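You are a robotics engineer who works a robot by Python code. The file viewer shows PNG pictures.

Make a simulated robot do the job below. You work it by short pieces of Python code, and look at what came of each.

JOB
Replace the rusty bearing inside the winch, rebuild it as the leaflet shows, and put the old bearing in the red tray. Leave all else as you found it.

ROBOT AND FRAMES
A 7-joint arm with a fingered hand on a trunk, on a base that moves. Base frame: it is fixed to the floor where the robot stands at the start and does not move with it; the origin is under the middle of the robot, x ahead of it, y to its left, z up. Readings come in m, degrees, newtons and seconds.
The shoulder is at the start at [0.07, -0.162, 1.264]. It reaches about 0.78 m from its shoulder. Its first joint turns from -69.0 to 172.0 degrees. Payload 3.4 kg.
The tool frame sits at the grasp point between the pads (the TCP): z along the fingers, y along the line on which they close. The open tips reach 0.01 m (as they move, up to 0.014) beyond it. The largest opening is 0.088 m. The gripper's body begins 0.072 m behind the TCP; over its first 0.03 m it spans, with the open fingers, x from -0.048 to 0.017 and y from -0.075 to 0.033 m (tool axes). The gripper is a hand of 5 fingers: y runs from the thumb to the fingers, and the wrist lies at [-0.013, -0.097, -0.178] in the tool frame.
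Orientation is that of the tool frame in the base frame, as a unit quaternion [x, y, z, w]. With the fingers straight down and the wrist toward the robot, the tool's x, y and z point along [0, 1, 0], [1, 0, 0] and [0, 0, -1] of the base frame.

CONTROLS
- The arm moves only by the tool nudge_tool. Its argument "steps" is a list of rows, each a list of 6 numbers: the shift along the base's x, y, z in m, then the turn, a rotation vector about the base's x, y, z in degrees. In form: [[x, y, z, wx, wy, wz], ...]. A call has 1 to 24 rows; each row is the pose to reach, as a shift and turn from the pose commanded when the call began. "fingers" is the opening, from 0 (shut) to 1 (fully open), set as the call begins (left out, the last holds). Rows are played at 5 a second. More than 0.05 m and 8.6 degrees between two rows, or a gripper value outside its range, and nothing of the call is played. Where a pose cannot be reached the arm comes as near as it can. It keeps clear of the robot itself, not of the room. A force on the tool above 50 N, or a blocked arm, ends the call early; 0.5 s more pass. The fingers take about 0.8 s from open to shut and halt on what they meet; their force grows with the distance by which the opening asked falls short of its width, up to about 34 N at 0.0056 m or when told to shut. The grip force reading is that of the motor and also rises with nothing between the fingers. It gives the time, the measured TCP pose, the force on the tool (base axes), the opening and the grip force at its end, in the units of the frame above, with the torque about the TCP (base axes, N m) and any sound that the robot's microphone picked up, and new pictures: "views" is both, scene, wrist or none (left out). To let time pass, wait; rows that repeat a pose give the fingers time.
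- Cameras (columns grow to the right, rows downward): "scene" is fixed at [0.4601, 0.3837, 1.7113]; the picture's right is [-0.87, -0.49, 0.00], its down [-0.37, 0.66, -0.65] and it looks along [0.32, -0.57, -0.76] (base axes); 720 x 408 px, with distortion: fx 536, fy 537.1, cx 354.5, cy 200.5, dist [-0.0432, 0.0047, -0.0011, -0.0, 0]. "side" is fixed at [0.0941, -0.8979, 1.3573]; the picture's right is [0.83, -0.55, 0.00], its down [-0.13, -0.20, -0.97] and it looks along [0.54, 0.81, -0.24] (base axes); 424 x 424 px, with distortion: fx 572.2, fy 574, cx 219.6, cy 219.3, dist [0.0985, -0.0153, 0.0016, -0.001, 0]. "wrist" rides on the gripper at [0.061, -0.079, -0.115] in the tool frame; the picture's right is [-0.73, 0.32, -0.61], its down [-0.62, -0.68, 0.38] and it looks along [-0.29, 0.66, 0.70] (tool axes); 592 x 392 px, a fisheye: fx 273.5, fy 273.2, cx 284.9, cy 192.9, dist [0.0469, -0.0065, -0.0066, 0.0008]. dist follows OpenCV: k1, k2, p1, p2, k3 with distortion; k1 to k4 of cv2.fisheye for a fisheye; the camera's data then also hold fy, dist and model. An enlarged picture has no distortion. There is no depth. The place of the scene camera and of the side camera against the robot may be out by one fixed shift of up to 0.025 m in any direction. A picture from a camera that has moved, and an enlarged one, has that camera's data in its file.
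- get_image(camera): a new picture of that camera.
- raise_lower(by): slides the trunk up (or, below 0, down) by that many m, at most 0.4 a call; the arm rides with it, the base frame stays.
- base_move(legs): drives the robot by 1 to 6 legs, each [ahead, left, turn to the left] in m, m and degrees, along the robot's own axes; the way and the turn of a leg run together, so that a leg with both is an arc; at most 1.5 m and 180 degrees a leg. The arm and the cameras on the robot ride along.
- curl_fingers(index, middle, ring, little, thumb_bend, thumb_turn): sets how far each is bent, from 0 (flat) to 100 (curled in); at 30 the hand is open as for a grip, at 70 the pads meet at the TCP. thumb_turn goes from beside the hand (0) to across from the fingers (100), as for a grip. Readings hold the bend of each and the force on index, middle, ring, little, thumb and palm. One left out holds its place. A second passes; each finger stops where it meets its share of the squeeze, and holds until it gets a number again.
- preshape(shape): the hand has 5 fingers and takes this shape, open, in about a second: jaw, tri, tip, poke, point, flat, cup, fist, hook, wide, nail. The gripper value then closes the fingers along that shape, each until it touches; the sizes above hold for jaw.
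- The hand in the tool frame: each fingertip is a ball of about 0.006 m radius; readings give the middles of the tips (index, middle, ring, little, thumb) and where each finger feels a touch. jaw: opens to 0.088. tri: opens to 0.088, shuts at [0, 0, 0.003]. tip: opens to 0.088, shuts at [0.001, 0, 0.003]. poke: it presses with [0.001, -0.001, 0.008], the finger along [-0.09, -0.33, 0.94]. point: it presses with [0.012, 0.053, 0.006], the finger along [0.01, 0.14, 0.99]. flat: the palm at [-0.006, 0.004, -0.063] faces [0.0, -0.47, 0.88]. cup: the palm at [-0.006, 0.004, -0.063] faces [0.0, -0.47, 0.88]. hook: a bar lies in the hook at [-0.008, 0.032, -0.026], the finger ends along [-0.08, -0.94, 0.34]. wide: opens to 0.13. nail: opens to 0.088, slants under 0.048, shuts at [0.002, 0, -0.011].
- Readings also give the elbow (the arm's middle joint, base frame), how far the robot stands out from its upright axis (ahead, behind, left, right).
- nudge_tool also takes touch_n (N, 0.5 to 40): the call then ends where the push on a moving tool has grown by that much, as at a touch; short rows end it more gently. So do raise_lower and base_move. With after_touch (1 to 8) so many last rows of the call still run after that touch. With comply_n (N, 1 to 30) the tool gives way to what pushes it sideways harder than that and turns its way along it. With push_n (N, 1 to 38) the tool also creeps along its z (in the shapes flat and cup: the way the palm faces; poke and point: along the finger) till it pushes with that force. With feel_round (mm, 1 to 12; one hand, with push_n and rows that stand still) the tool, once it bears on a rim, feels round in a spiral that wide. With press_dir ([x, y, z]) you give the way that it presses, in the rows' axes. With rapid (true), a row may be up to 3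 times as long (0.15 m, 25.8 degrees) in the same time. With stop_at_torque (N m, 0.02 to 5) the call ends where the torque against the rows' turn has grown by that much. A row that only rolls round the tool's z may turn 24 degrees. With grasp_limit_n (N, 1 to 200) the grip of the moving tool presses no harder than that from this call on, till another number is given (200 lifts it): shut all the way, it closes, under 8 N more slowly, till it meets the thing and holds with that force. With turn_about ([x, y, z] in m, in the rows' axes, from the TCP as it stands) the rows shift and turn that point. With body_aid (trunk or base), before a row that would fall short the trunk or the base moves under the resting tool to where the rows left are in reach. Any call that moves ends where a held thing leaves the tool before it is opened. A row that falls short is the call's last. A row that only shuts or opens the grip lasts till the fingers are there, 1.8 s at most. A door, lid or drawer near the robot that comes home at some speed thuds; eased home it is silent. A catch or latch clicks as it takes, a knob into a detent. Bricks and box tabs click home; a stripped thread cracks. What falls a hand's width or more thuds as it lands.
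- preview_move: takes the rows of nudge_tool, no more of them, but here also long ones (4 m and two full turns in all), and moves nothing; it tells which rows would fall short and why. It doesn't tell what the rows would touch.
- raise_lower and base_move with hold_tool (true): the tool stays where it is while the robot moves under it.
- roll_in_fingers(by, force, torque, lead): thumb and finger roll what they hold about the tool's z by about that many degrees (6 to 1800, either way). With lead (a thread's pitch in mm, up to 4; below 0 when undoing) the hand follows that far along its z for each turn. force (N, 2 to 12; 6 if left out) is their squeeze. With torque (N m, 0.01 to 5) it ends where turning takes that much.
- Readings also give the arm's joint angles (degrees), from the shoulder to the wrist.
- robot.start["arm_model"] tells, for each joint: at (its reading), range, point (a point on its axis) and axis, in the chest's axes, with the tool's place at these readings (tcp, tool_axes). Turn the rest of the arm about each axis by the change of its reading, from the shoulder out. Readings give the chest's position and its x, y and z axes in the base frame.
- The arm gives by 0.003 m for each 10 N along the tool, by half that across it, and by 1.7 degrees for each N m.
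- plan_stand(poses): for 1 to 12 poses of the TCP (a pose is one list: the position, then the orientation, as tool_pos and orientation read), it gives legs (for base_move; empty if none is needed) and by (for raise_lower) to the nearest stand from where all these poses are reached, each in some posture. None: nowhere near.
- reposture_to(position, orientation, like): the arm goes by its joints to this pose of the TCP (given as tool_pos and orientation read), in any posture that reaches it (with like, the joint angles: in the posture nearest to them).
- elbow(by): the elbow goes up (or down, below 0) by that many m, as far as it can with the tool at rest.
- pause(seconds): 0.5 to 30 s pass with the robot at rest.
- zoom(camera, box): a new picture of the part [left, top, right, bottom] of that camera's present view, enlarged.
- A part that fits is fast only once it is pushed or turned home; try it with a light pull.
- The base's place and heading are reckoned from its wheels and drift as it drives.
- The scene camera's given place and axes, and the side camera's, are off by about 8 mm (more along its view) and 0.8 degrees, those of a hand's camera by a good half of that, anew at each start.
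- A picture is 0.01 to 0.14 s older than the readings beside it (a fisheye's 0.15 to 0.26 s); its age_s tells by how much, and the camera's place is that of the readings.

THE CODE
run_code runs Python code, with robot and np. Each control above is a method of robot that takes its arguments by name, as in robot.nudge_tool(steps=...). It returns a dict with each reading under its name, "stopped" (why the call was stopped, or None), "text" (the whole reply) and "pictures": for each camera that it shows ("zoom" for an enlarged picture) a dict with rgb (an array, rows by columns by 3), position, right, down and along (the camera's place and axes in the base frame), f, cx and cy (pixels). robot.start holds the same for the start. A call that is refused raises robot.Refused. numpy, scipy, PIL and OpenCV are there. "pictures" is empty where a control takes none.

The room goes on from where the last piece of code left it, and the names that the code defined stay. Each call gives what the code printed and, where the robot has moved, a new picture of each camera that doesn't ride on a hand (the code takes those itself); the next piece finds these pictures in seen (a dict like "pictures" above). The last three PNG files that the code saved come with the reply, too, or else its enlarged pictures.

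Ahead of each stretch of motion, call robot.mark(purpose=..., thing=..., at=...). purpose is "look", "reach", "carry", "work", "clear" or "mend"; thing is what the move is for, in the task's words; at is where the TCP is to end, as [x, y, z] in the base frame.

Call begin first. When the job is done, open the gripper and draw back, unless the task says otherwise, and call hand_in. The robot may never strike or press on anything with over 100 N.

Request:
begin()

```text
The code runs in /workdir/runs/start0.
time: 0.0
tool_pos: [0.4534, -0.0424, 1.2197]
orientation: [0.707, 0.707, 0.0, -0.001]
ft_force: [-1.0, -0.6, 0.2]
torque: [0.01, 0.0, -0.02]
gripper_width: 0.0879
gripper_force: 0.0
shape: jaw
bend: [30.0, 30.0, 30.0, 30.0, 30.0, 97.0]
finger forces: [0.0, 0.1, 0.1, 0.0, 0.1, 0.0]
fingertips: [[0.0046, 0.0491, 0.0012], [-0.0091, 0.0496, 0.0029], [-0.0227, 0.0502, 0.0005], [-0.037, 0.0476, -0.0157], [-0.0005, -0.0495, 0.001]]
joint angles: [141.8, 27.5, -122.3, 120.6, 88.8, -61.7, 89.6]
elbow: [0.2569, -0.2801, 1.4775]
trunk travel left (down, up): [-0.75, 0.19]
robot x, y, heading: [-0.0005, -0.0033, 0.3]
stands out: [0.519, 0.261, 0.261, 0.355]
chest position: [-0.0001, -0.0026, 1.2637]
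chest axes: [[1.0, 0.0, -0.0006], [0.0, 1.0, 0.0013], [0.0006, -0.0013, 1.0]]
at 0 s; pictures: scene, side
```

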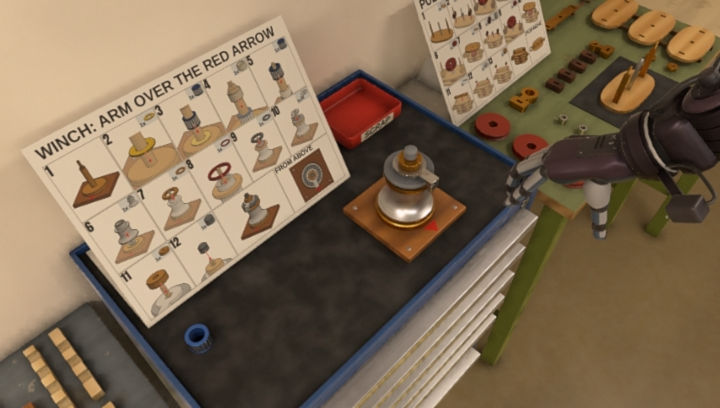

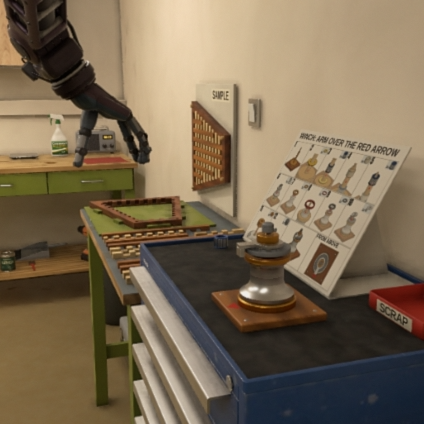

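```python
from PIL import Image
import json
print(robot.start.keys())
print(robot.start['arm_model'])
def save(p,name):
    Image.fromarray(np.asarray(p['rgb']).astype(np.uint8)).save(name)
def zoom(cam,box,name=None):
    r=robot.zoom(camera=cam,box=box)
    p=r['pictures']['zoom']
    if name: save(p,name)
    return p
z1=zoom('scene',[20,10,360,335],'z1.png')
z2=zoom('scene',[335,130,475,270],'z2.png')
z3=zoom('side',[200,205,340,345],'z3.png')
print({k:(v if k!='rgb' else v.shape) for k,v in z1.items()})
for c,p in robot.start['pictures'].items(): print(c,{k:(v if k!='rgb' else v.shape) for k,v in p.items()})
```

```text
dict_keys(['stopped', 'text', 'time', 'tool_pos', 'orientation', 'ft_force', 'torque', 'gripper_width', 'gripper_force', 'shape', 'bend', 'finger forces', 'fingertips', 'joint angles', 'elbow', 'trunk travel left (down, up)', 'robot x, y, heading', 'stands out', 'chest position', 'chest axes', 'pictures', 'arm_model'])
{'at': [141.76, 27.49, -122.31, 120.58, 88.84, -61.7, 89.63], 'range': [[-66.0, 170.0], [-23.0, 147.0], [-147.0, 147.0], [2.0, 144.0], [-164.0, 164.0], [-81.0, 81.0], [-172.0, 172.0]], 'point': [[0.0692, -0.0935, 0.0002], [0.0692, -0.1601, 0.0002], [0.1201, -0.2028, 0.0649], [0.2576, -0.281, 0.2151], [0.3049, -0.208, 0.2004], [0.3564, -0.0518, 0.1336], [0.3895, -0.0518, 0.0897]], 'axis': [[0.0, -1.0, 0.0013], [0.7858, -0.0008, -0.6185], [0.5486, -0.4608, 0.6977], [-0.5116, 0.475, 0.716], [0.2902, 0.8798, -0.3763], [0.7982, -0.0057, 0.6023], [0.6023, -0.0013, -0.7982]], 'slides': [False, False, False, False, False, False, False], 'tcp': [0.4534, -0.0395, -0.0442], 'tool_axes': [[0.0002, 1.0, -0.0015], [1.0, -0.0002, 0.0007], [0.0007, -0.0015, -1.0]]}
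{'position': array([0.4601, 0.3837, 1.7113]), 'right': array([-0.871 , -0.4913,  0.    ]), 'down': array([-0.373 ,  0.6613, -0.6508]), 'along': array([ 0.3197, -0.5669, -0.7592]), 'f': 666.1, 'cx': 470.8, 'cy': 240.8, 'age_s': 0.094, 'rgb': (411, 720, 3)}
scene {'position': array([0.4601, 0.3837, 1.7113]), 'right': array([-0.871 , -0.4913,  0.    ]), 'down': array([-0.373 ,  0.6613, -0.6508]), 'along': array([ 0.3197, -0.5669, -0.7592]), 'f': 536.0, 'cx': 354.5, 'cy': 200.5, 'fy': 537.1, 'dist': array([-0.0432,  0.0047, -0.0011, -0.    ,  0.    ]), 'model': 'radial', 'age_s': 0.094, 'rgb': (408, 720, 3)}
wrist {'position': array([0.3751, 0.0183, 1.3348]), 'right': array([ 0.3239, -0.726 ,  0.6068]), 'down': array([-0.6806, -0.6242, -0.3836]), 'along': array([ 0.6573, -0.2887, -0.6962]), 'f': 273.5, 'cx': 284.9, 'cy': 192.9, 'fy': 273.2, 'dist': array([ 0.0469, -0.0065, -0.0066,  0.0008]), 'model': 'fisheye', 'age_s': 0.169, 'rgb': (392, 592, 3)}
side {'position': array([ 0.0941, -0.8979,  1.3573]), 'right': array([ 0.8332, -0.5529,  0.    ]), 'down': array([-0.1309, -0.1972, -0.9716]), 'along': array([ 0.5372,  0.8096, -0.2367]), 'f': 572.2, 'cx': 219.6, 'cy': 219.3, 'fy': 574.0, 'dist': array([ 0.0985, -0.0153,  0.0016, -0.001 ,  0.    ]), 'model': 'radial', 'age_s': 0.099, 'rgb': (424, 424, 3)}
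at 0 s; pictures: z1.png, z2.png, z3.png
```

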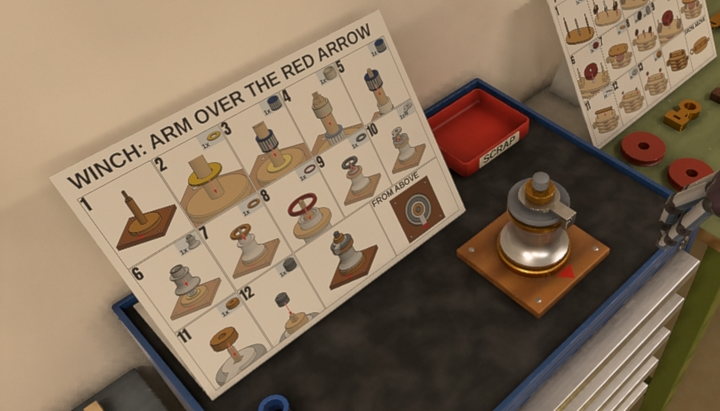

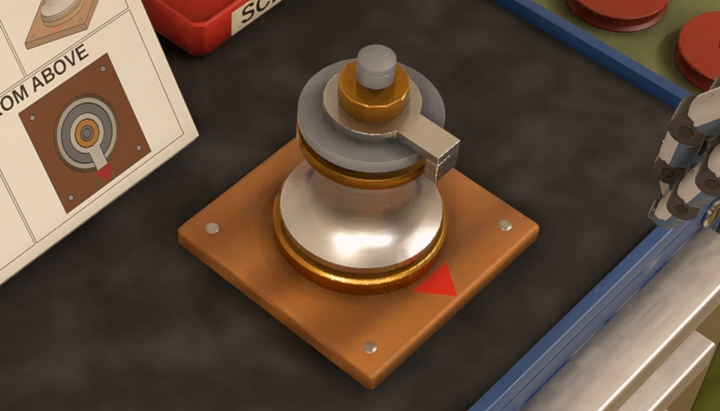

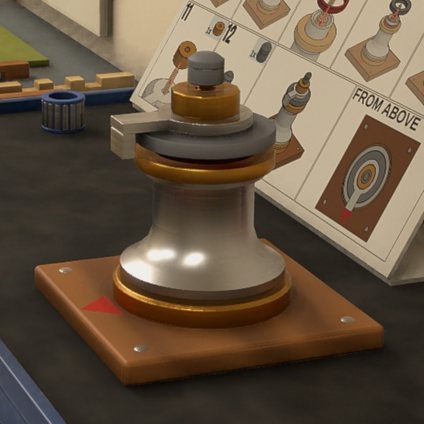

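```python
a=zoom('scene',[40,110,190,220],'z1.png')
b=zoom('scene',[160,40,310,160],'z2.png')
c=zoom('scene',[75,170,215,320],'z3.png')
```

```text
at 0 s; pictures: z1.png, z2.png, z3.png
```

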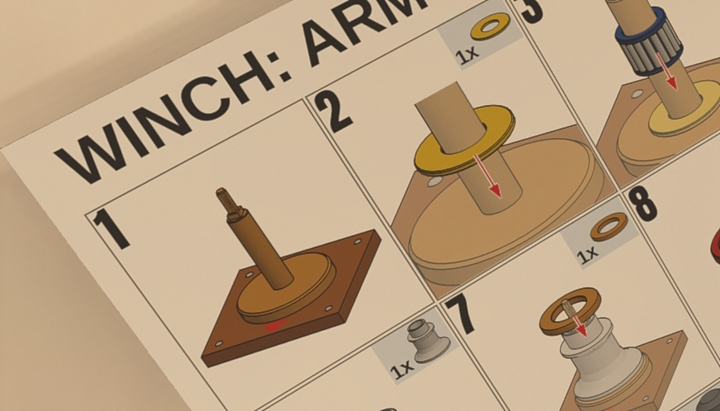

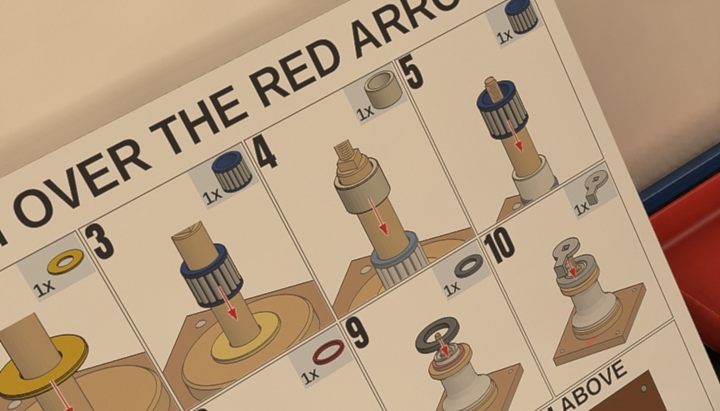

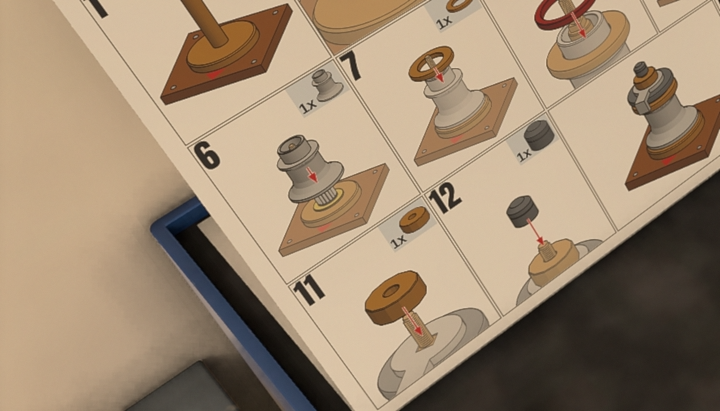

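```python
a=zoom('scene',[190,100,340,200],'z1.png')
b=zoom('scene',[180,150,345,290],'z2.png')
c=zoom('side',[250,125,415,300],'z3.png')
```

```text
at 0 s; pictures: z1.png, z2.png, z3.png
```

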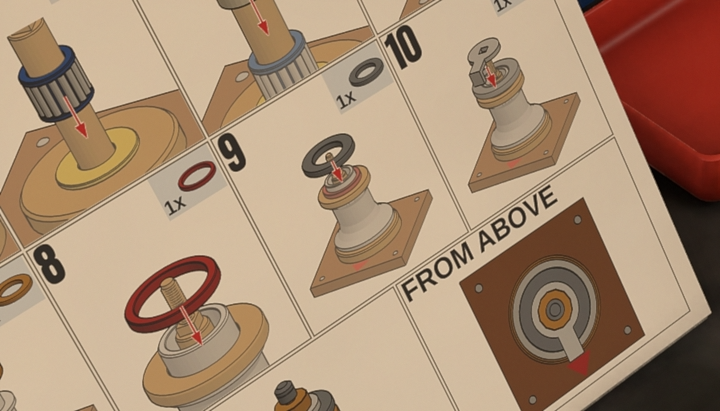

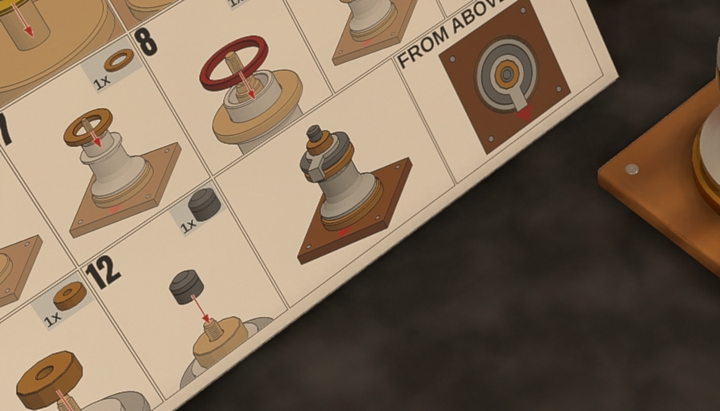

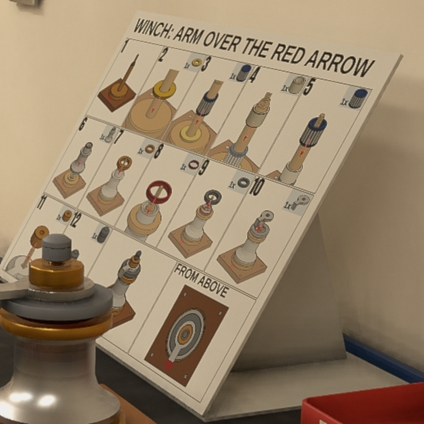

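```python
a=zoom('scene',[130,235,250,305],'z1.png')
b=zoom('scene',[355,135,475,205],'z2.png')
c=zoom('side',[232,212,304,284],'z3.png')
for p in (a,b,c): print(p['f'],p['cx'],p['cy'],p['rgb'].shape)
```

```text
3111.0 1321.7 -200.4 (411, 720, 3)
3148.6 3.6 384.5 (411, 720, 3)
3375.7 -73.2 43.4 (424, 424, 3)
at 0 s; pictures: z1.png, z2.png, z3.png
```

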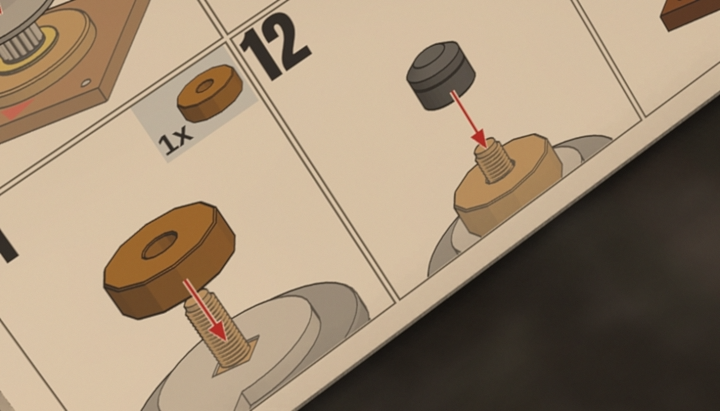

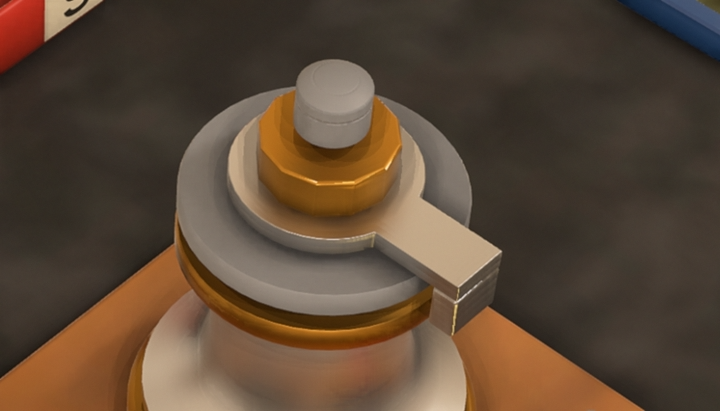

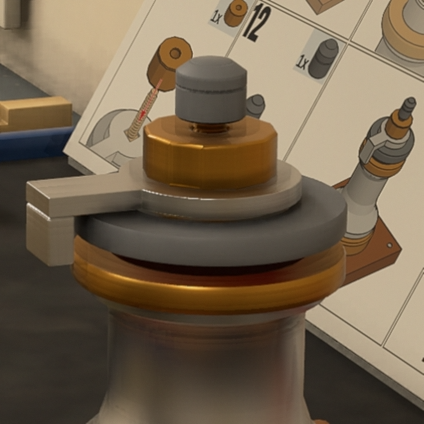

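```python
a=zoom('scene',[140,305,260,373],'z1.png')
b=zoom('scene',[200,40,320,110],'z2.png')
c=zoom('scene',[225,105,345,175],'z3.png')
for p in (a,b,c): print(p['f'],p['cx'],p['cy'],p['rgb'].shape)
```

```text
3155.1 1278.1 -616.0 (411, 720, 3)
3118.4 912.8 937.4 (411, 720, 3)
3144.8 768.8 560.7 (411, 720, 3)
at 0 s; pictures: z1.png, z2.png, z3.png
```

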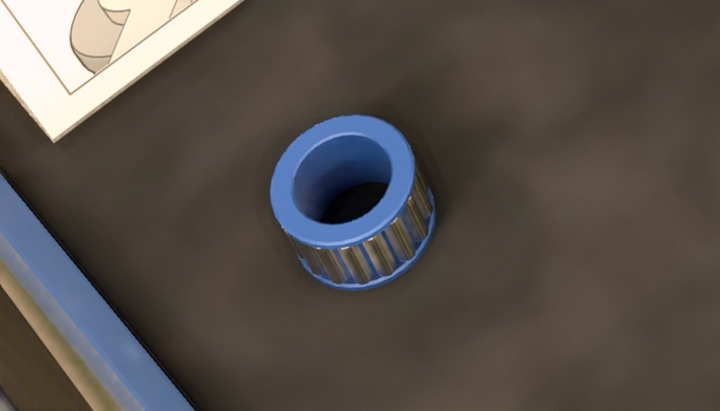

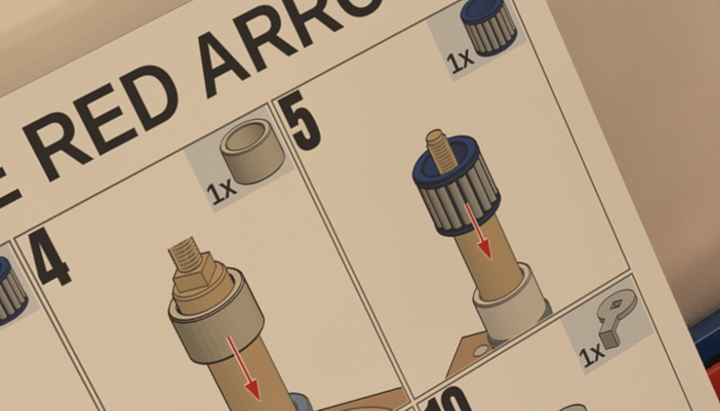

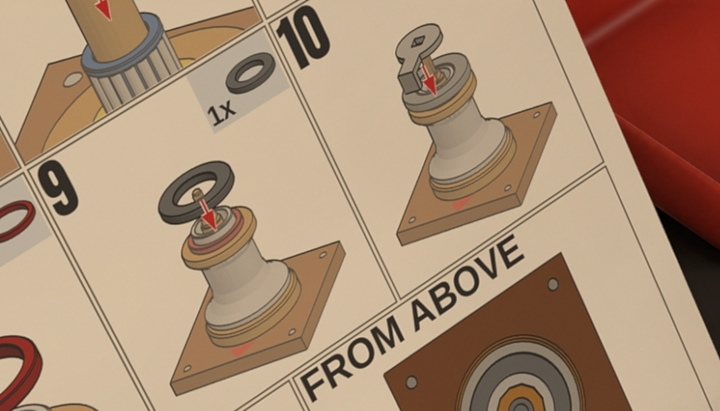

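```python
import cv2
from scipy.spatial.transform import Rotation as Rot
from scipy.optimize import least_squares
np.set_printoptions(precision=4,suppress=True,linewidth=160)
def camR(p): 
    R=np.array([p['right'],p['down'],p['along']],float)
    u,s,vt=np.linalg.svd(R); return u@vt
def Kof(p): return np.array([[p['f'],0,p['cx']],[0,p.get('fy',p['f']),p['cy']],[0,0,1.]])
def proj(p,X):
    X=np.atleast_2d(np.array(X,float)); Xc=(X-p['position'])@camR(p).T
    m=p.get('model')
    if m=='fisheye':
        uv,_=cv2.fisheye.projectPoints(Xc.reshape(-1,1,3),np.zeros(3),np.zeros(3),Kof(p),np.array(p['dist'],float))
    else:
        uv,_=cv2.projectPoints(Xc.reshape(-1,1,3),np.zeros(3),np.zeros(3),Kof(p),np.array(p.get('dist',np.zeros(5)),float))
    return uv.reshape(-1,2)
def ray(p,uv):
    uv=np.array(uv,float).reshape(-1,1,2)
    if p.get('model')=='fisheye': n=cv2.fisheye.undistortPoints(uv,Kof(p),np.array(p['dist'],float))
    else: n=cv2.undistortPoints(uv,Kof(p),np.array(p.get('dist',np.zeros(5)),float))
    n=n.reshape(-1,2); d=np.c_[n,np.ones(len(n))]@camR(p)
    return d/np.linalg.norm(d,axis=1,keepdims=True)
def onz(p,uv,z):
    d=ray(p,uv); t=(z-p['position'][2])/d[:,2]; return p['position']+d*t[:,None]
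def tri(obs):
    A=np.zeros((3,3));b=np.zeros(3);L=[]
    for p,uv in obs:
        d=ray(p,uv)[0];M=np.eye(3)-np.outer(d,d);A+=M;b+=M@p['position'];L.append((M,p['position']))
    X=np.linalg.solve(A,b); return X,[np.linalg.norm(M@(X-o)) for M,o in L]
S0=zoom('scene',[335,130,475,270]); D0=zoom('side',[200,205,340,345])
for n,a,b in [('bolt front-left',(370,347),(65,270)),('bolt front-right',(505,225),(140,349)),('cap top',(377,55),(206,57)),('arrow tip',(456,295),(82,309)),('arm tip top',(461,141),(122,125))]:
    print(n,*tri([(S0,a),(D0,b)]))
r=robot.get_image(camera='wrist'); W0=r['pictures']['wrist']; save(W0,'z1.png')
HS=zoom('scene',[495,140,645,260],'z2.png'); HD=zoom('side',[60,90,160,190],'z3.png')
st=robot.start
Rt=Rot.from_quat(st['orientation']).as_matrix()
tips=np.array(st['tool_pos'])+np.array(st['fingertips'])@Rt.T
print(tips); print(proj(HS,tips)); print(proj(HD,tips)); print(proj(W0,tips))
```

```text
bolt front-left [ 0.6302 -0.1045  0.9908] [np.float64(0.0053975394447198614), np.float64(0.005397539444720001)]
bolt front-right [ 0.5983 -0.2227  0.9922] [np.float64(0.005670957221647441), np.float64(0.005670957221647539)]
cap top [ 0.6737 -0.1787  1.1306] [np.float64(0.006976034504445409), np.float64(0.006976034504445353)]
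arrow tip [ 0.6032 -0.1612  0.9918] [np.float64(0.00504388806542649), np.float64(0.005043888065426563)]
arm tip top [ 0.6199 -0.1746  1.0985] [np.float64(0.0057109300717489), np.float64(0.005710930071749031)]
[[ 0.5025 -0.0378  1.2184]
 [ 0.503  -0.0515  1.2167]
 [ 0.5036 -0.0651  1.2191]
 [ 0.501  -0.0794  1.2353]
 [ 0.4039 -0.0429  1.2188]]
[[115.2972 282.6128]
 [126.1249 258.3004]
 [138.7617 227.3346]
 [169.2793 173.1898]
 [407.7306 387.1444]]
[[328.0186 320.6889]
 [344.973  329.3954]
 [362.1191 327.5107]
 [371.8181 289.6781]
 [ 87.9534 343.3939]]
[[302.0711 182.2784]
 [314.7829 195.567 ]
 [330.717  205.7824]
 [360.9367 212.8452]
 [249.0873 328.5148]]
at 0 s; pictures: z1.png, z2.png, z3.png
```

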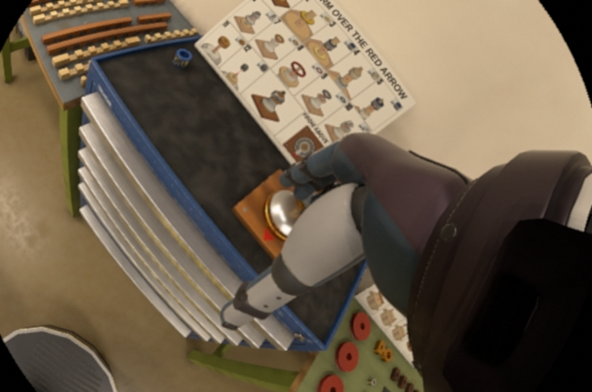

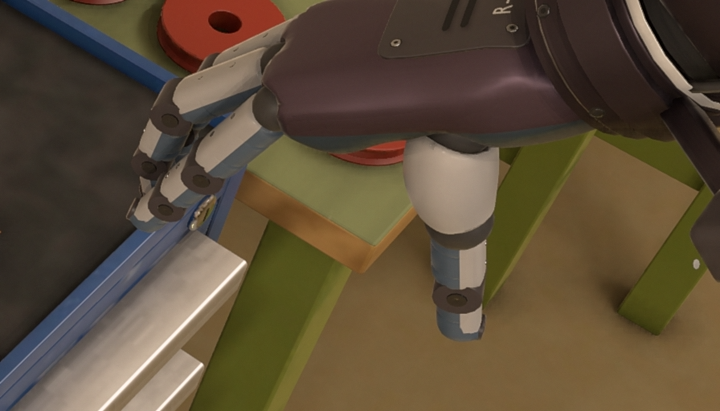

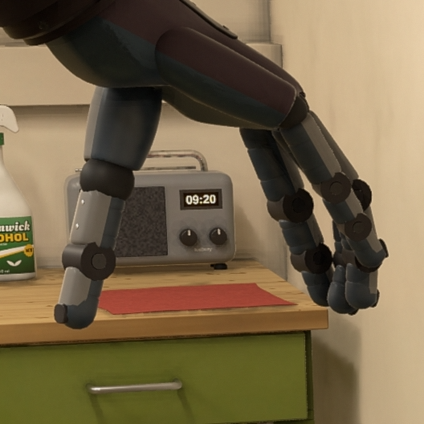

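```python
Wa=zoom('wrist',[205,150,345,290],'z1.png')
Wb=zoom('wrist',[130,10,290,120],'z2.png')
Wc=zoom('wrist',[190,280,290,350],'z3.png')
print(proj(Wa,tips),proj(Wc,tips))
for p in (Wa,Wb,Wc): print({k:(v if k!='rgb' else v.shape) for k,v in p.items()})
```

```text
[[407.9159 135.3096]
 [458.9385 188.4893]
 [523.7016 229.7052]
 [650.061  259.4053]
 [184.5233 764.5497]] [[ 651.1983 -456.2406]
 [ 716.9311 -387.7289]
 [ 800.3658 -334.6302]
 [ 963.1553 -296.3674]
 [ 363.4002  354.4134]]
{'position': array([0.3751, 0.0183, 1.3348]), 'right': array([ 0.3239, -0.726 ,  0.6068]), 'down': array([-0.6806, -0.6242, -0.3836]), 'along': array([ 0.6573, -0.2887, -0.6962]), 'f': 1091.2, 'cx': 339.3, 'cy': 177.8, 'age_s': 0.169, 'rgb': (592, 592, 3)}
{'position': array([0.3751, 0.0183, 1.3348]), 'right': array([ 0.3239, -0.726 ,  0.6068]), 'down': array([-0.6806, -0.6242, -0.3836]), 'along': array([ 0.6573, -0.2887, -0.6962]), 'f': 778.3, 'cx': 575.1, 'cy': 741.8, 'age_s': 0.169, 'rgb': (592, 592, 3)}
{'position': array([0.3751, 0.0183, 1.3348]), 'right': array([ 0.3239, -0.726 ,  0.6068]), 'down': array([-0.6806, -0.6242, -0.3836]), 'along': array([ 0.6573, -0.2887, -0.6962]), 'f': 1405.8, 'cx': 562.8, 'cy': -401.5, 'age_s': 0.169, 'rgb': (592, 592, 3)}
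at 0 s; pictures: z1.png, z2.png, z3.png
```

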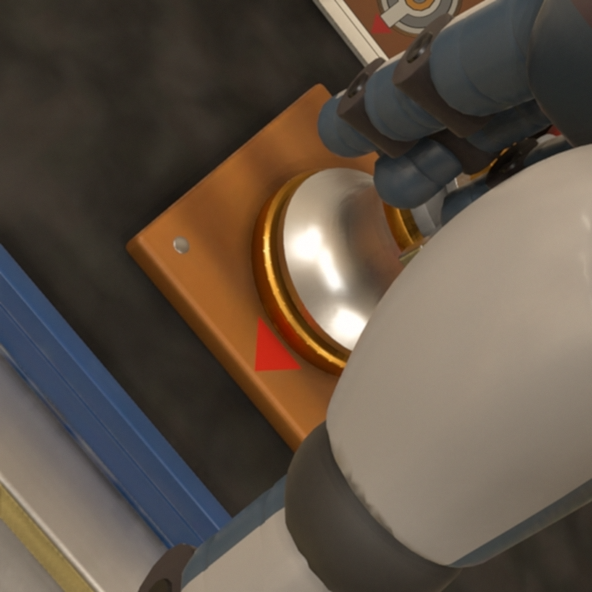

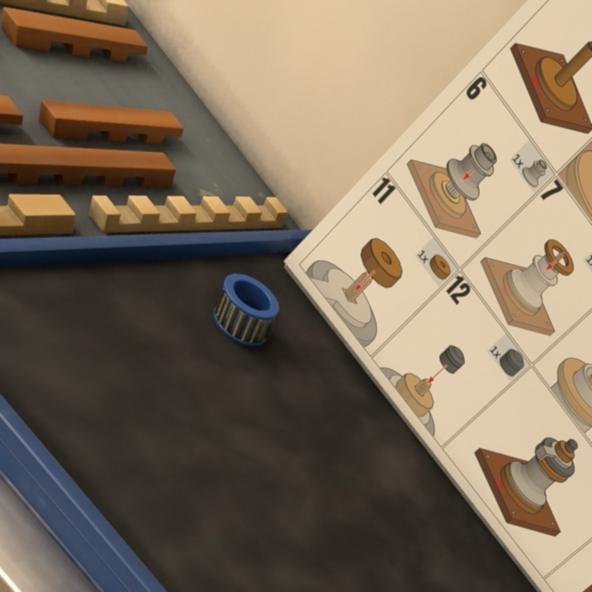

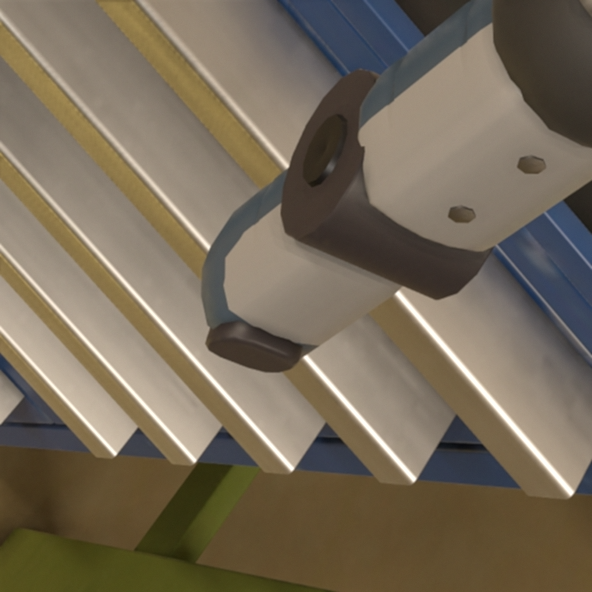

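```python
Sa=zoom('scene',[290,55,540,215],'z1.png')
Da=zoom('side',[120,200,424,424],'z2.png')
Wd=zoom('wrist',[270,280,430,392],'z3.png')
```

```text
at 0 s; pictures: z1.png, z2.png, z3.png
```

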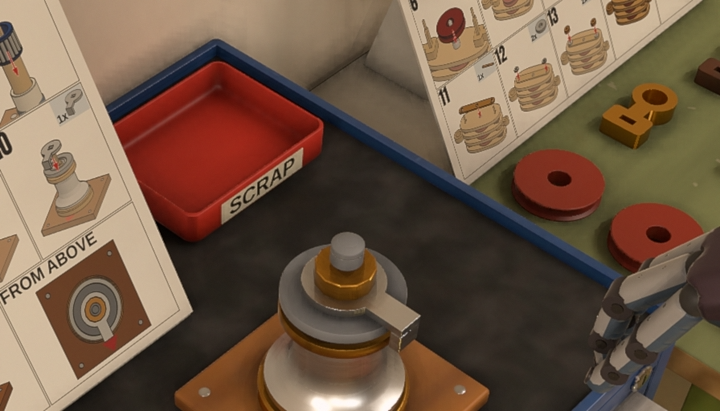

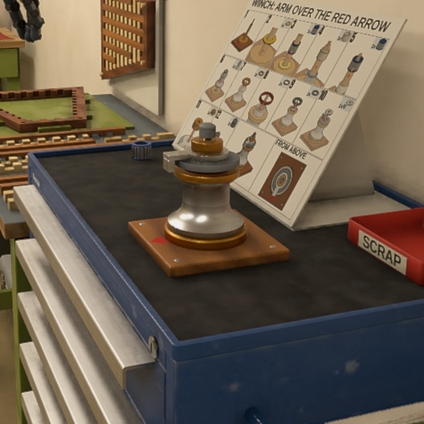

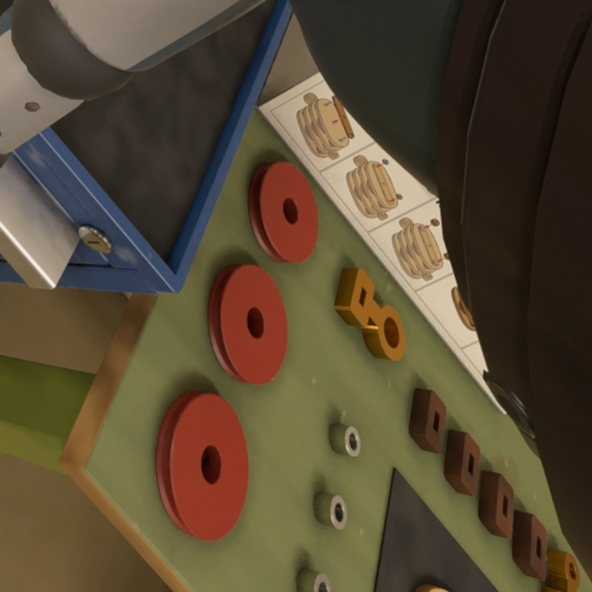

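```python
SL=zoom('scene',[20,10,360,335]); DL=zoom('side',[235,125,415,305]); WL=zoom('wrist',[190,0,420,170])
SB=zoom('scene',[140,305,260,373])
c1=tri([(Sa,(192,313)),(Da,(293,228))]);print(c1)
save(SL,'z1.png');save(DL,'z2.png');save(WL,'z3.png')
```

```text
(array([ 0.7972, -0.2023,  0.982 ]), [np.float64(0.006145991310347364), np.float64(0.006145991310347194)])
at 0 s; pictures: z1.png, z2.png, z3.png
```

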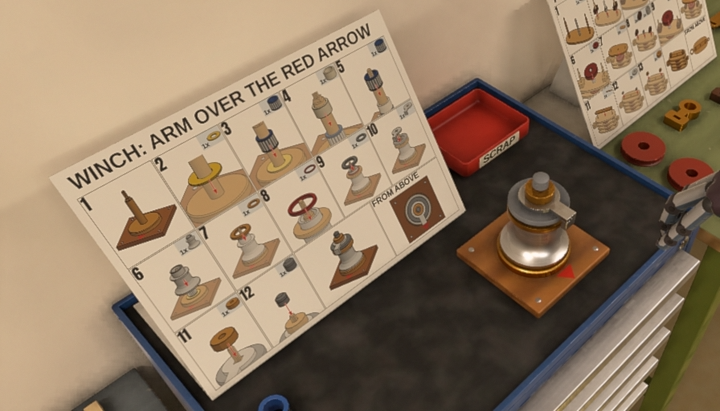

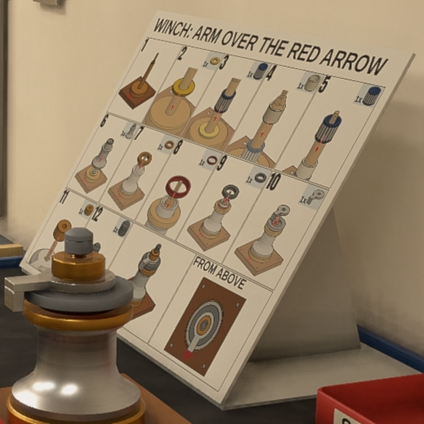

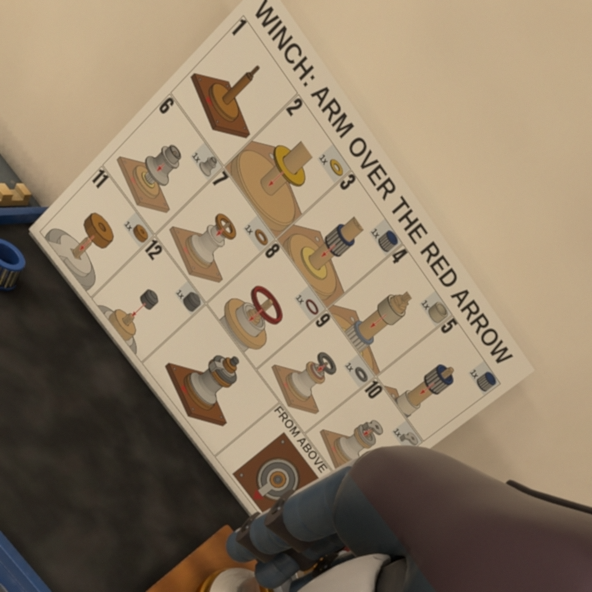

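```python
def gray(p): return cv2.cvtColor(np.asarray(p['rgb']).astype(np.uint8),cv2.COLOR_RGB2GRAY)
RW,RH=800,600
cor=np.float32([[0,0],[RW,0],[RW,RH],[0,RH]])
HSL=cv2.getPerspectiveTransform(np.float32([[51,178],[379,10],[464,210],[212,399]]),cor)
ref=cv2.warpPerspective(gray(SL),HSL,(RW,RH),flags=cv2.INTER_CUBIC)
def tfH(H,pts): return cv2.perspectiveTransform(np.float64(pts).reshape(-1,1,2),H).reshape(-1,2)
sift=cv2.SIFT_create(contrastThreshold=0.02)
def refineH(p,H0,it=2):
    H=H0
    k1,d1=sift.detectAndCompute(ref,None)
    for _ in range(it):
        w=cv2.warpPerspective(gray(p),H,(RW,RH),flags=cv2.INTER_CUBIC)
        k2,d2=sift.detectAndCompute(w,None)
        m=[a for a,b in cv2.BFMatcher().knnMatch(d2,d1,k=2) if a.distance<0.75*b.distance]
        A=np.float32([k2[a.queryIdx].pt for a in m]);B=np.float32([k1[a.trainIdx].pt for a in m])
        dH,inl=cv2.findHomography(A,B,cv2.RANSAC,1.5)
        H=dH@H
    print('inliers',inl.sum(),len(m))
    return H
HDL=refineH(DL,cv2.getPerspectiveTransform(np.float32([[157,10],[411,53],[219,405],[22,265]]),cor))
HWL=refineH(WL,cv2.getPerspectiveTransform(np.float32([[262,-20],[535,371],[300,570],[30,232]]),cor))
Image.fromarray(np.dstack([ref,cv2.warpPerspective(gray(DL),HDL,(RW,RH)),cv2.warpPerspective(gray(WL),HWL,(RW,RH))])).save('z1.png')

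OBS=[] # (cam, picture, uv, name, sigma_px)
def add(cam,p,uv,name,s=1.5): OBS.append((cam,p,np.array(uv,float),name,s))
LG={f'L{i}{j}':(x,y) for i,x in enumerate([60,400,740]) for j,y in enumerate([60,280,500])}
for n,g in LG.items():
    for cam,p,H in (('scene',SL,HSL),('side',DL,HDL),('wrist',WL,HWL)):
        add(cam,p,tfH(np.linalg.inv(H),[g])[0],n,0.5)
for n,a,b,c in [('boltFL',(370,347),(65,270),(181,245)),('boltFR',(505,225),(140,349),None),('captop',(377,55),(206,57),None),('arrowtip',(456,295),(82,309),(255,371)),('arrowL',(414,291),(105,297),(259,319)),('arrowR',(446,263),(122,314),(301,369))]:
    add('scene',S0,a,n);add('side',D0,b,n)
    if c: add('wrist',Wa,c,n)
add('scene',SB,(342,180),'newb',2);add('side',D0,(63,96),'newb');add('wrist',Wb,(252,296),'newb')
add('scene',Sa,(560,178),'pul1');add('wrist',Wd,(291,210),'pul1')
add('scene',Sa,(659,234),'pul2');add('wrist',Wd,(256,322),'pul2')
add('scene',Sa,(457,177),'plf');add('wrist',Wd,(259,108),'plf')
add('scene',HS,(225,21),'pul2',2)
KNOWN={}
KNOWN['thumb0']=(tips[4],0.0012);KNOWN['index0']=(tips[0],0.0012);KNOWN['mid0']=(tips[1],0.0015);KNOWN['little0']=(tips[3],0.0015)
add('scene',HS,(460,322),'thumb0',4);add('side',HD,(77,310),'thumb0',3);add('wrist',Wc,(265,290),'thumb0',12)
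add('scene',HS,(148,213),'index0',4);add('side',HD,(324,290),'index0',4);add('wrist',Wa,(347,128),'index0',5)
add('wrist',Wa,(403,180),'mid0',5)
def corr(cam,p,C):
    q=dict(p); d=C[cam]; R=camR(p)
    if cam=='wrist':
        q['position']=p['position']+R.T@d[:3]; R2=(R.T@Rot.from_rotvec(d[3:]).as_matrix()).T
    else:
        q['position']=p['position']+d[:3]+C['shift']; R2=(Rot.from_rotvec(d[3:]).as_matrix()@R.T).T
    q['right'],q['down'],q['along']=R2
    return q
CAL={'scene':np.zeros(6),'side':np.zeros(6),'wrist':np.zeros(6),'shift':np.zeros(3)}
PTS={}
def nuv(p,uv):
    d=ray(p,uv)[0]; return camR(p)@d
def BA(verbose=True):
    global CAL,PTS
    names=sorted({o[3] for o in OBS}); 
    X0=[]
    for n in names:
        if n in KNOWN: X0.append(KNOWN[n][0])
        else: X0.append(tri([(corr(o[0],o[1],CAL),o[2]) for o in OBS if o[3]==n])[0])
    idx=np.array([names.index(o[3]) for o in OBS])
    P=np.array([o[1]['position'] for o in OBS]);R=np.array([camR(o[1]) for o in OBS]);N=np.array([nuv(o[1],o[2]) for o in OBS])
    sg=np.array([o[4]/o[1]['f'] for o in OBS]);cam=np.array([o[0] for o in OBS])
    def unpack(x): return {'scene':x[:6],'side':x[6:12],'wrist':x[12:18],'shift':x[18:21]},x[21:].reshape(-1,3)
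    def res(x):
        C,X=unpack(x); V=X[idx]-P; out=np.zeros_like(V)
        for c in ('scene','side'):
            m=cam==c; v=(V[m]-C[c][:3]-C['shift'])@Rot.from_rotvec(C[c][3:]).as_matrix(); out[m]=np.einsum('nij,nj->ni',R[m],v)
        m=cam=='wrist'; out[m]=(np.einsum('nij,nj->ni',R[m],V[m])-C['wrist'][:3])@Rot.from_rotvec(C['wrist'][3:]).as_matrix()
        out/=np.linalg.norm(out,axis=1,keepdims=True)
        r=[((out-N)/sg[:,None]).ravel()]
        for c in ('scene','side'): r+=[C[c][:3]/0.008,C[c][3:]/np.radians(0.7)]
        r+=[C['wrist'][:3]/0.005,C['wrist'][3:]/np.radians(0.45),C['shift']/0.014]
        for n,(k,s) in KNOWN.items():
            if n in names: r.append((X[names.index(n)]-k)/s)
        return np.concatenate(r)
    x0=np.r_[CAL['scene'],CAL['side'],CAL['wrist'],CAL['shift'],np.ravel(X0)]
    s=least_squares(res,x0,x_scale=0.003,loss='soft_l1',f_scale=2.5)
    CAL,X=unpack(s.x); PTS=dict(zip(names,X))
    cov=np.linalg.inv(s.jac.T@s.jac); sd=np.sqrt(np.diag(cov))
    e=np.linalg.norm(res(s.x)[:3*len(OBS)].reshape(-1,3),axis=1)
    if verbose:
        for i,c in enumerate(('scene','side','wrist')): print(c,CAL[c][:3]*1000,np.degrees(CAL[c][3:]))
        print('shift',CAL['shift']*1000)
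        for i,n in enumerate(names):
            if not n.startswith('_'): print(n,X[i],'sd mm',np.round(sd[21+3*i:24+3*i]*1000,1),'err',np.round(e[idx==i],1))
    return s
s=BA()
```

```text
inliers 599 833
inliers 1010 1207
scene [ 1.3664 -2.1574 -9.2102] [0.5607 0.1602 0.2284]
side [-0.6702  3.4697  3.1566] [ 0.0942  0.0167 -0.2633]
wrist [  8.7748   1.7137 -11.5419] [ 0.1539  0.1658 -0.0353]
shift [  2.1276   3.9252 -18.0911]
L00 [1.0331 0.156  1.1965] sd mm [5.1 3.3 3.5] err [0.2 0.1 0.2]
L01 [0.9797 0.1704 1.101 ] sd mm [4.7 3.2 3.5] err [0.2 0.1 0.1]
L02 [0.9264 0.1848 1.0056] sd mm [4.4 3.2 3.6] err [0.1 0.1 0.1]
L10 [ 0.9871 -0.0177  1.1973] sd mm [4.5 2.8 3.2] err [0.1 0.2 0.2]
L11 [ 0.9337 -0.0031  1.1017] sd mm [4.2 2.6 3.1] err [0.2 0.1 0.1]
L12 [0.8804 0.0114 1.0062] sd mm [3.9 2.6 3.3] err [0.3 0.2 0.1]
L20 [ 0.9413 -0.1915  1.1979] sd mm [4.2 2.9 3.1] err [0.5 0.4 0.1]
L21 [ 0.8879 -0.1768  1.1023] sd mm [3.8 2.7 3. ] err [0.1 0.  0. ]
L22 [ 0.8346 -0.1621  1.0067] sd mm [3.5 2.6 3.2] err [0.3 0.2 0.1]
arrowL [ 0.631  -0.137   0.9711] sd mm [2.3 2.  2.7] err [0.3 0.1 0.2]
arrowR [ 0.6233 -0.1645  0.9719] sd mm [2.3 2.1 2.7] err [0.9 0.2 0.7]
arrowtip [ 0.6089 -0.1457  0.9716] sd mm [2.2 2.  2.7] err [0.1 0.5 0.3]
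boltFL [ 0.6357 -0.0897  0.9714] sd mm [2.3 1.9 2.7] err [0.3 0.2 0.3]
boltFR [ 0.6045 -0.2068  0.9712] sd mm [2.3 2.4 2.8] err [0.4 0.3]
captop [ 0.6792 -0.1643  1.1103] sd mm [2.3 2.1 2.2] err [0.2 0.3]
index0 [ 0.5033 -0.0375  1.218 ] sd mm [1.  0.9 1. ] err [0.7 0.5 0.6]
mid0 [ 0.5032 -0.0516  1.217 ] sd mm [1.3 1.1 1.3] err [0.2]
newb [0.8293 0.201  0.9817] sd mm [3.8 3.1 3.5] err [0.5 0.5 0.7]
plf [ 0.7345 -0.5595  0.8252] sd mm [ 6.  10.8 10.1] err [2.4 3.3]
pul1 [ 0.6459 -0.5799  0.8525] sd mm [ 5.1 11.8 10.3] err [0.5 0.6]
pul2 [ 0.5467 -0.556   0.85  ] sd mm [ 4.1 13.1 11.8] err [0.3 0.7 0.4]
thumb0 [ 0.4032 -0.0429  1.2186] sd mm [1. 1. 1.] err [0.3 0.3 1. ]
at 0 s; pictures: z1.png
```

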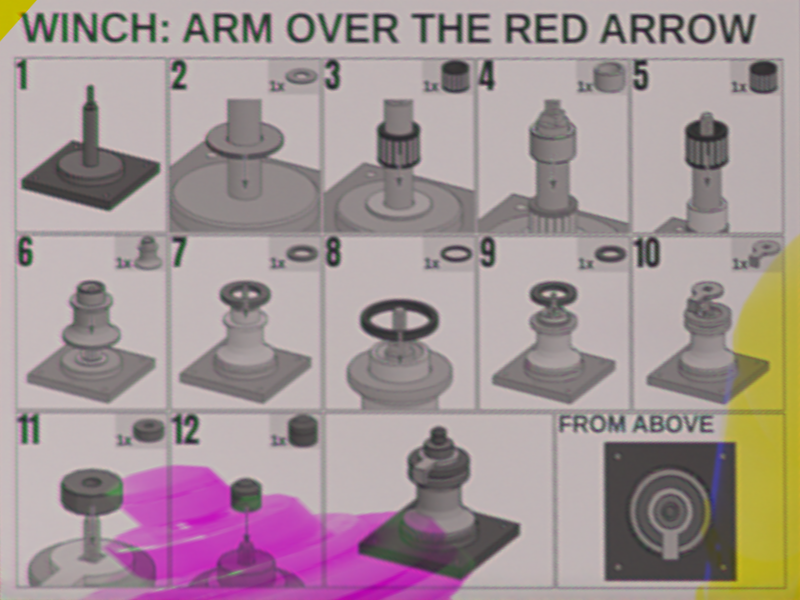

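```python
def C(cam,p): return corr(cam,p,CAL)
def planview(p,z,xr,yr,res=0.001,grid=0.05,name=None):
    xs=np.arange(xr[1],xr[0],-res); ys=np.arange(yr[1],yr[0],-res)
    X,Y=np.meshgrid(xs,ys,indexing='ij'); uv=proj(p,np.c_[X.ravel(),Y.ravel(),np.full(X.size,z)]).astype(np.float32)
    im=cv2.remap(np.asarray(p['rgb']).astype(np.uint8),uv[:,0].reshape(X.shape),uv[:,1].reshape(X.shape),cv2.INTER_CUBIC)
    if grid:
      for x in np.arange(np.ceil(xr[0]/grid)*grid,xr[1],grid):
        v=int(round((xr[1]-x)/res)); cv2.line(im,(0,v),(im.shape[1],v),(0,255,0),1); cv2.putText(im,f'{x:.3f}',(2,v-2),0,0.4,(255,255,0))
      for y in np.arange(np.ceil(yr[0]/grid)*grid,yr[1],grid):
        u=int(round((yr[1]-y)/res)); cv2.line(im,(u,0),(u,im.shape[0]),(0,255,0),1); cv2.putText(im,f'{y:.3f}',(u+2,12),0,0.4,(255,255,0))
    if name: Image.fromarray(im).save(name)
    return im
sc=robot.get_image(camera='scene')['pictures']['scene']
planview(C('scene',sc),0.957,(0.45,1.05),(-0.5,0.35),name='z1.png')
def circ(c,r,z,n=90):
    t=np.linspace(0,2*np.pi,n); return np.c_[c[0]+r*np.cos(t),c[1]+r*np.sin(t),np.full(n,z)]
def overlay(p,curves,name,scale=2,pts=[]):
    im=cv2.resize(np.asarray(p['rgb']).astype(np.uint8),None,fx=scale,fy=scale,interpolation=cv2.INTER_CUBIC)
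    cols=[(0,255,0),(255,0,255),(0,255,255),(255,255,0)]
    for i,c in enumerate(curves):
        uv=(proj(p,c)+0.5)*scale-0.5
        for u in uv: cv2.circle(im,(int(round(u[0])),int(round(u[1]))),1,cols[i%4],-1)
    for X in pts:
        u=(proj(p,X)[0]+0.5)*scale-0.5; cv2.drawMarker(im,(int(round(u[0])),int(round(u[1]))),(0,255,0),cv2.MARKER_CROSS,12,1)
    Image.fromarray(im).save(name)
Dt=zoom('side',[232,212,304,284]); St=zoom('scene',[355,135,475,205])
ax=PTS['captop'][:2]
def sil(p,uv,ax):
    # radius and height where this pixel's ray passes closest to the vertical axis
    d=ray(p,uv)[0];o=p['position'];t=np.dot(ax-o[:2],d[:2])/np.dot(d[:2],d[:2]);X=o+t*d
    return np.round([np.cross(np.r_[d[:2]/np.linalg.norm(d[:2]),0],np.r_[X[:2]-ax,0])[2],X[2]],4)
d=C('side',Dt);d0=C('side',D0)
for n,uv in [('capL',(175,75)),('capR',(247,75)),('capbotL',(175,110)),('nutLtop',(143,130)),('nutRtop',(277,132)),('nutRbot',(277,172)),('armRtop',(302,178)),('armRbot',(302,195)),('greyRtop',(347,205)),('greyRbot',(347,232)),('greyL',(74,220)),('brRtop',(346,255)),('brRbot',(346,278)),('brL',(74,270)),('waistL',(106,370)),('waistR',(304,370)),('studL',(194,128)),('studR',(227,128))]:
    print(n,sil(d,uv,ax))
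for n,uv in [('drumL',(120,260)),('drumR',(284,268)),('drumRb',(284,276)),('baseL',(113,280)),('baseR',(292,285)),('baseRb',(291,302))]: print(n,sil(d0,uv,ax))
print('new bearing',[sil(d0,uv,PTS['newb'][:2]) for uv in [(41,97),(85,97),(41,127),(85,127)]])
save(Dt,'z2.png')
```

```text
capL [0.0104 1.1079]
capR [-0.01    1.1083]
capbotL [0.0102 1.0977]
nutLtop [0.0192 1.0916]
nutRtop [-0.0188  1.0919]
nutRbot [-0.0191  1.0801]
armRtop [-0.0262  1.0786]
armRbot [-0.0263  1.0736]
greyRtop [-0.0391  1.0712]
greyRbot [-0.0393  1.0632]
greyL [0.0386 1.0648]
brRtop [-0.0392  1.0563]
brRbot [-0.0394  1.0494]
brL [0.0385 1.0498]
waistL [0.0289 1.0195]
waistR [-0.0282  1.0211]
studL [0.0047 1.0925]
studR [-0.0046  1.0927]
drumL [0.0466 0.9911]
drumR [-0.0459  0.9892]
drumRb [-0.0461  0.9844]
baseL [0.0505 0.9791]
baseR [-0.0507  0.9794]
baseRb [-0.0504  0.9691]
new bearing [array([0.0167, 0.9813]), array([-0.0178,  0.9813]), array([0.0168, 0.9568]), array([-0.0178,  0.9568])]
at 0 s; pictures: z1.png, z2.png
```

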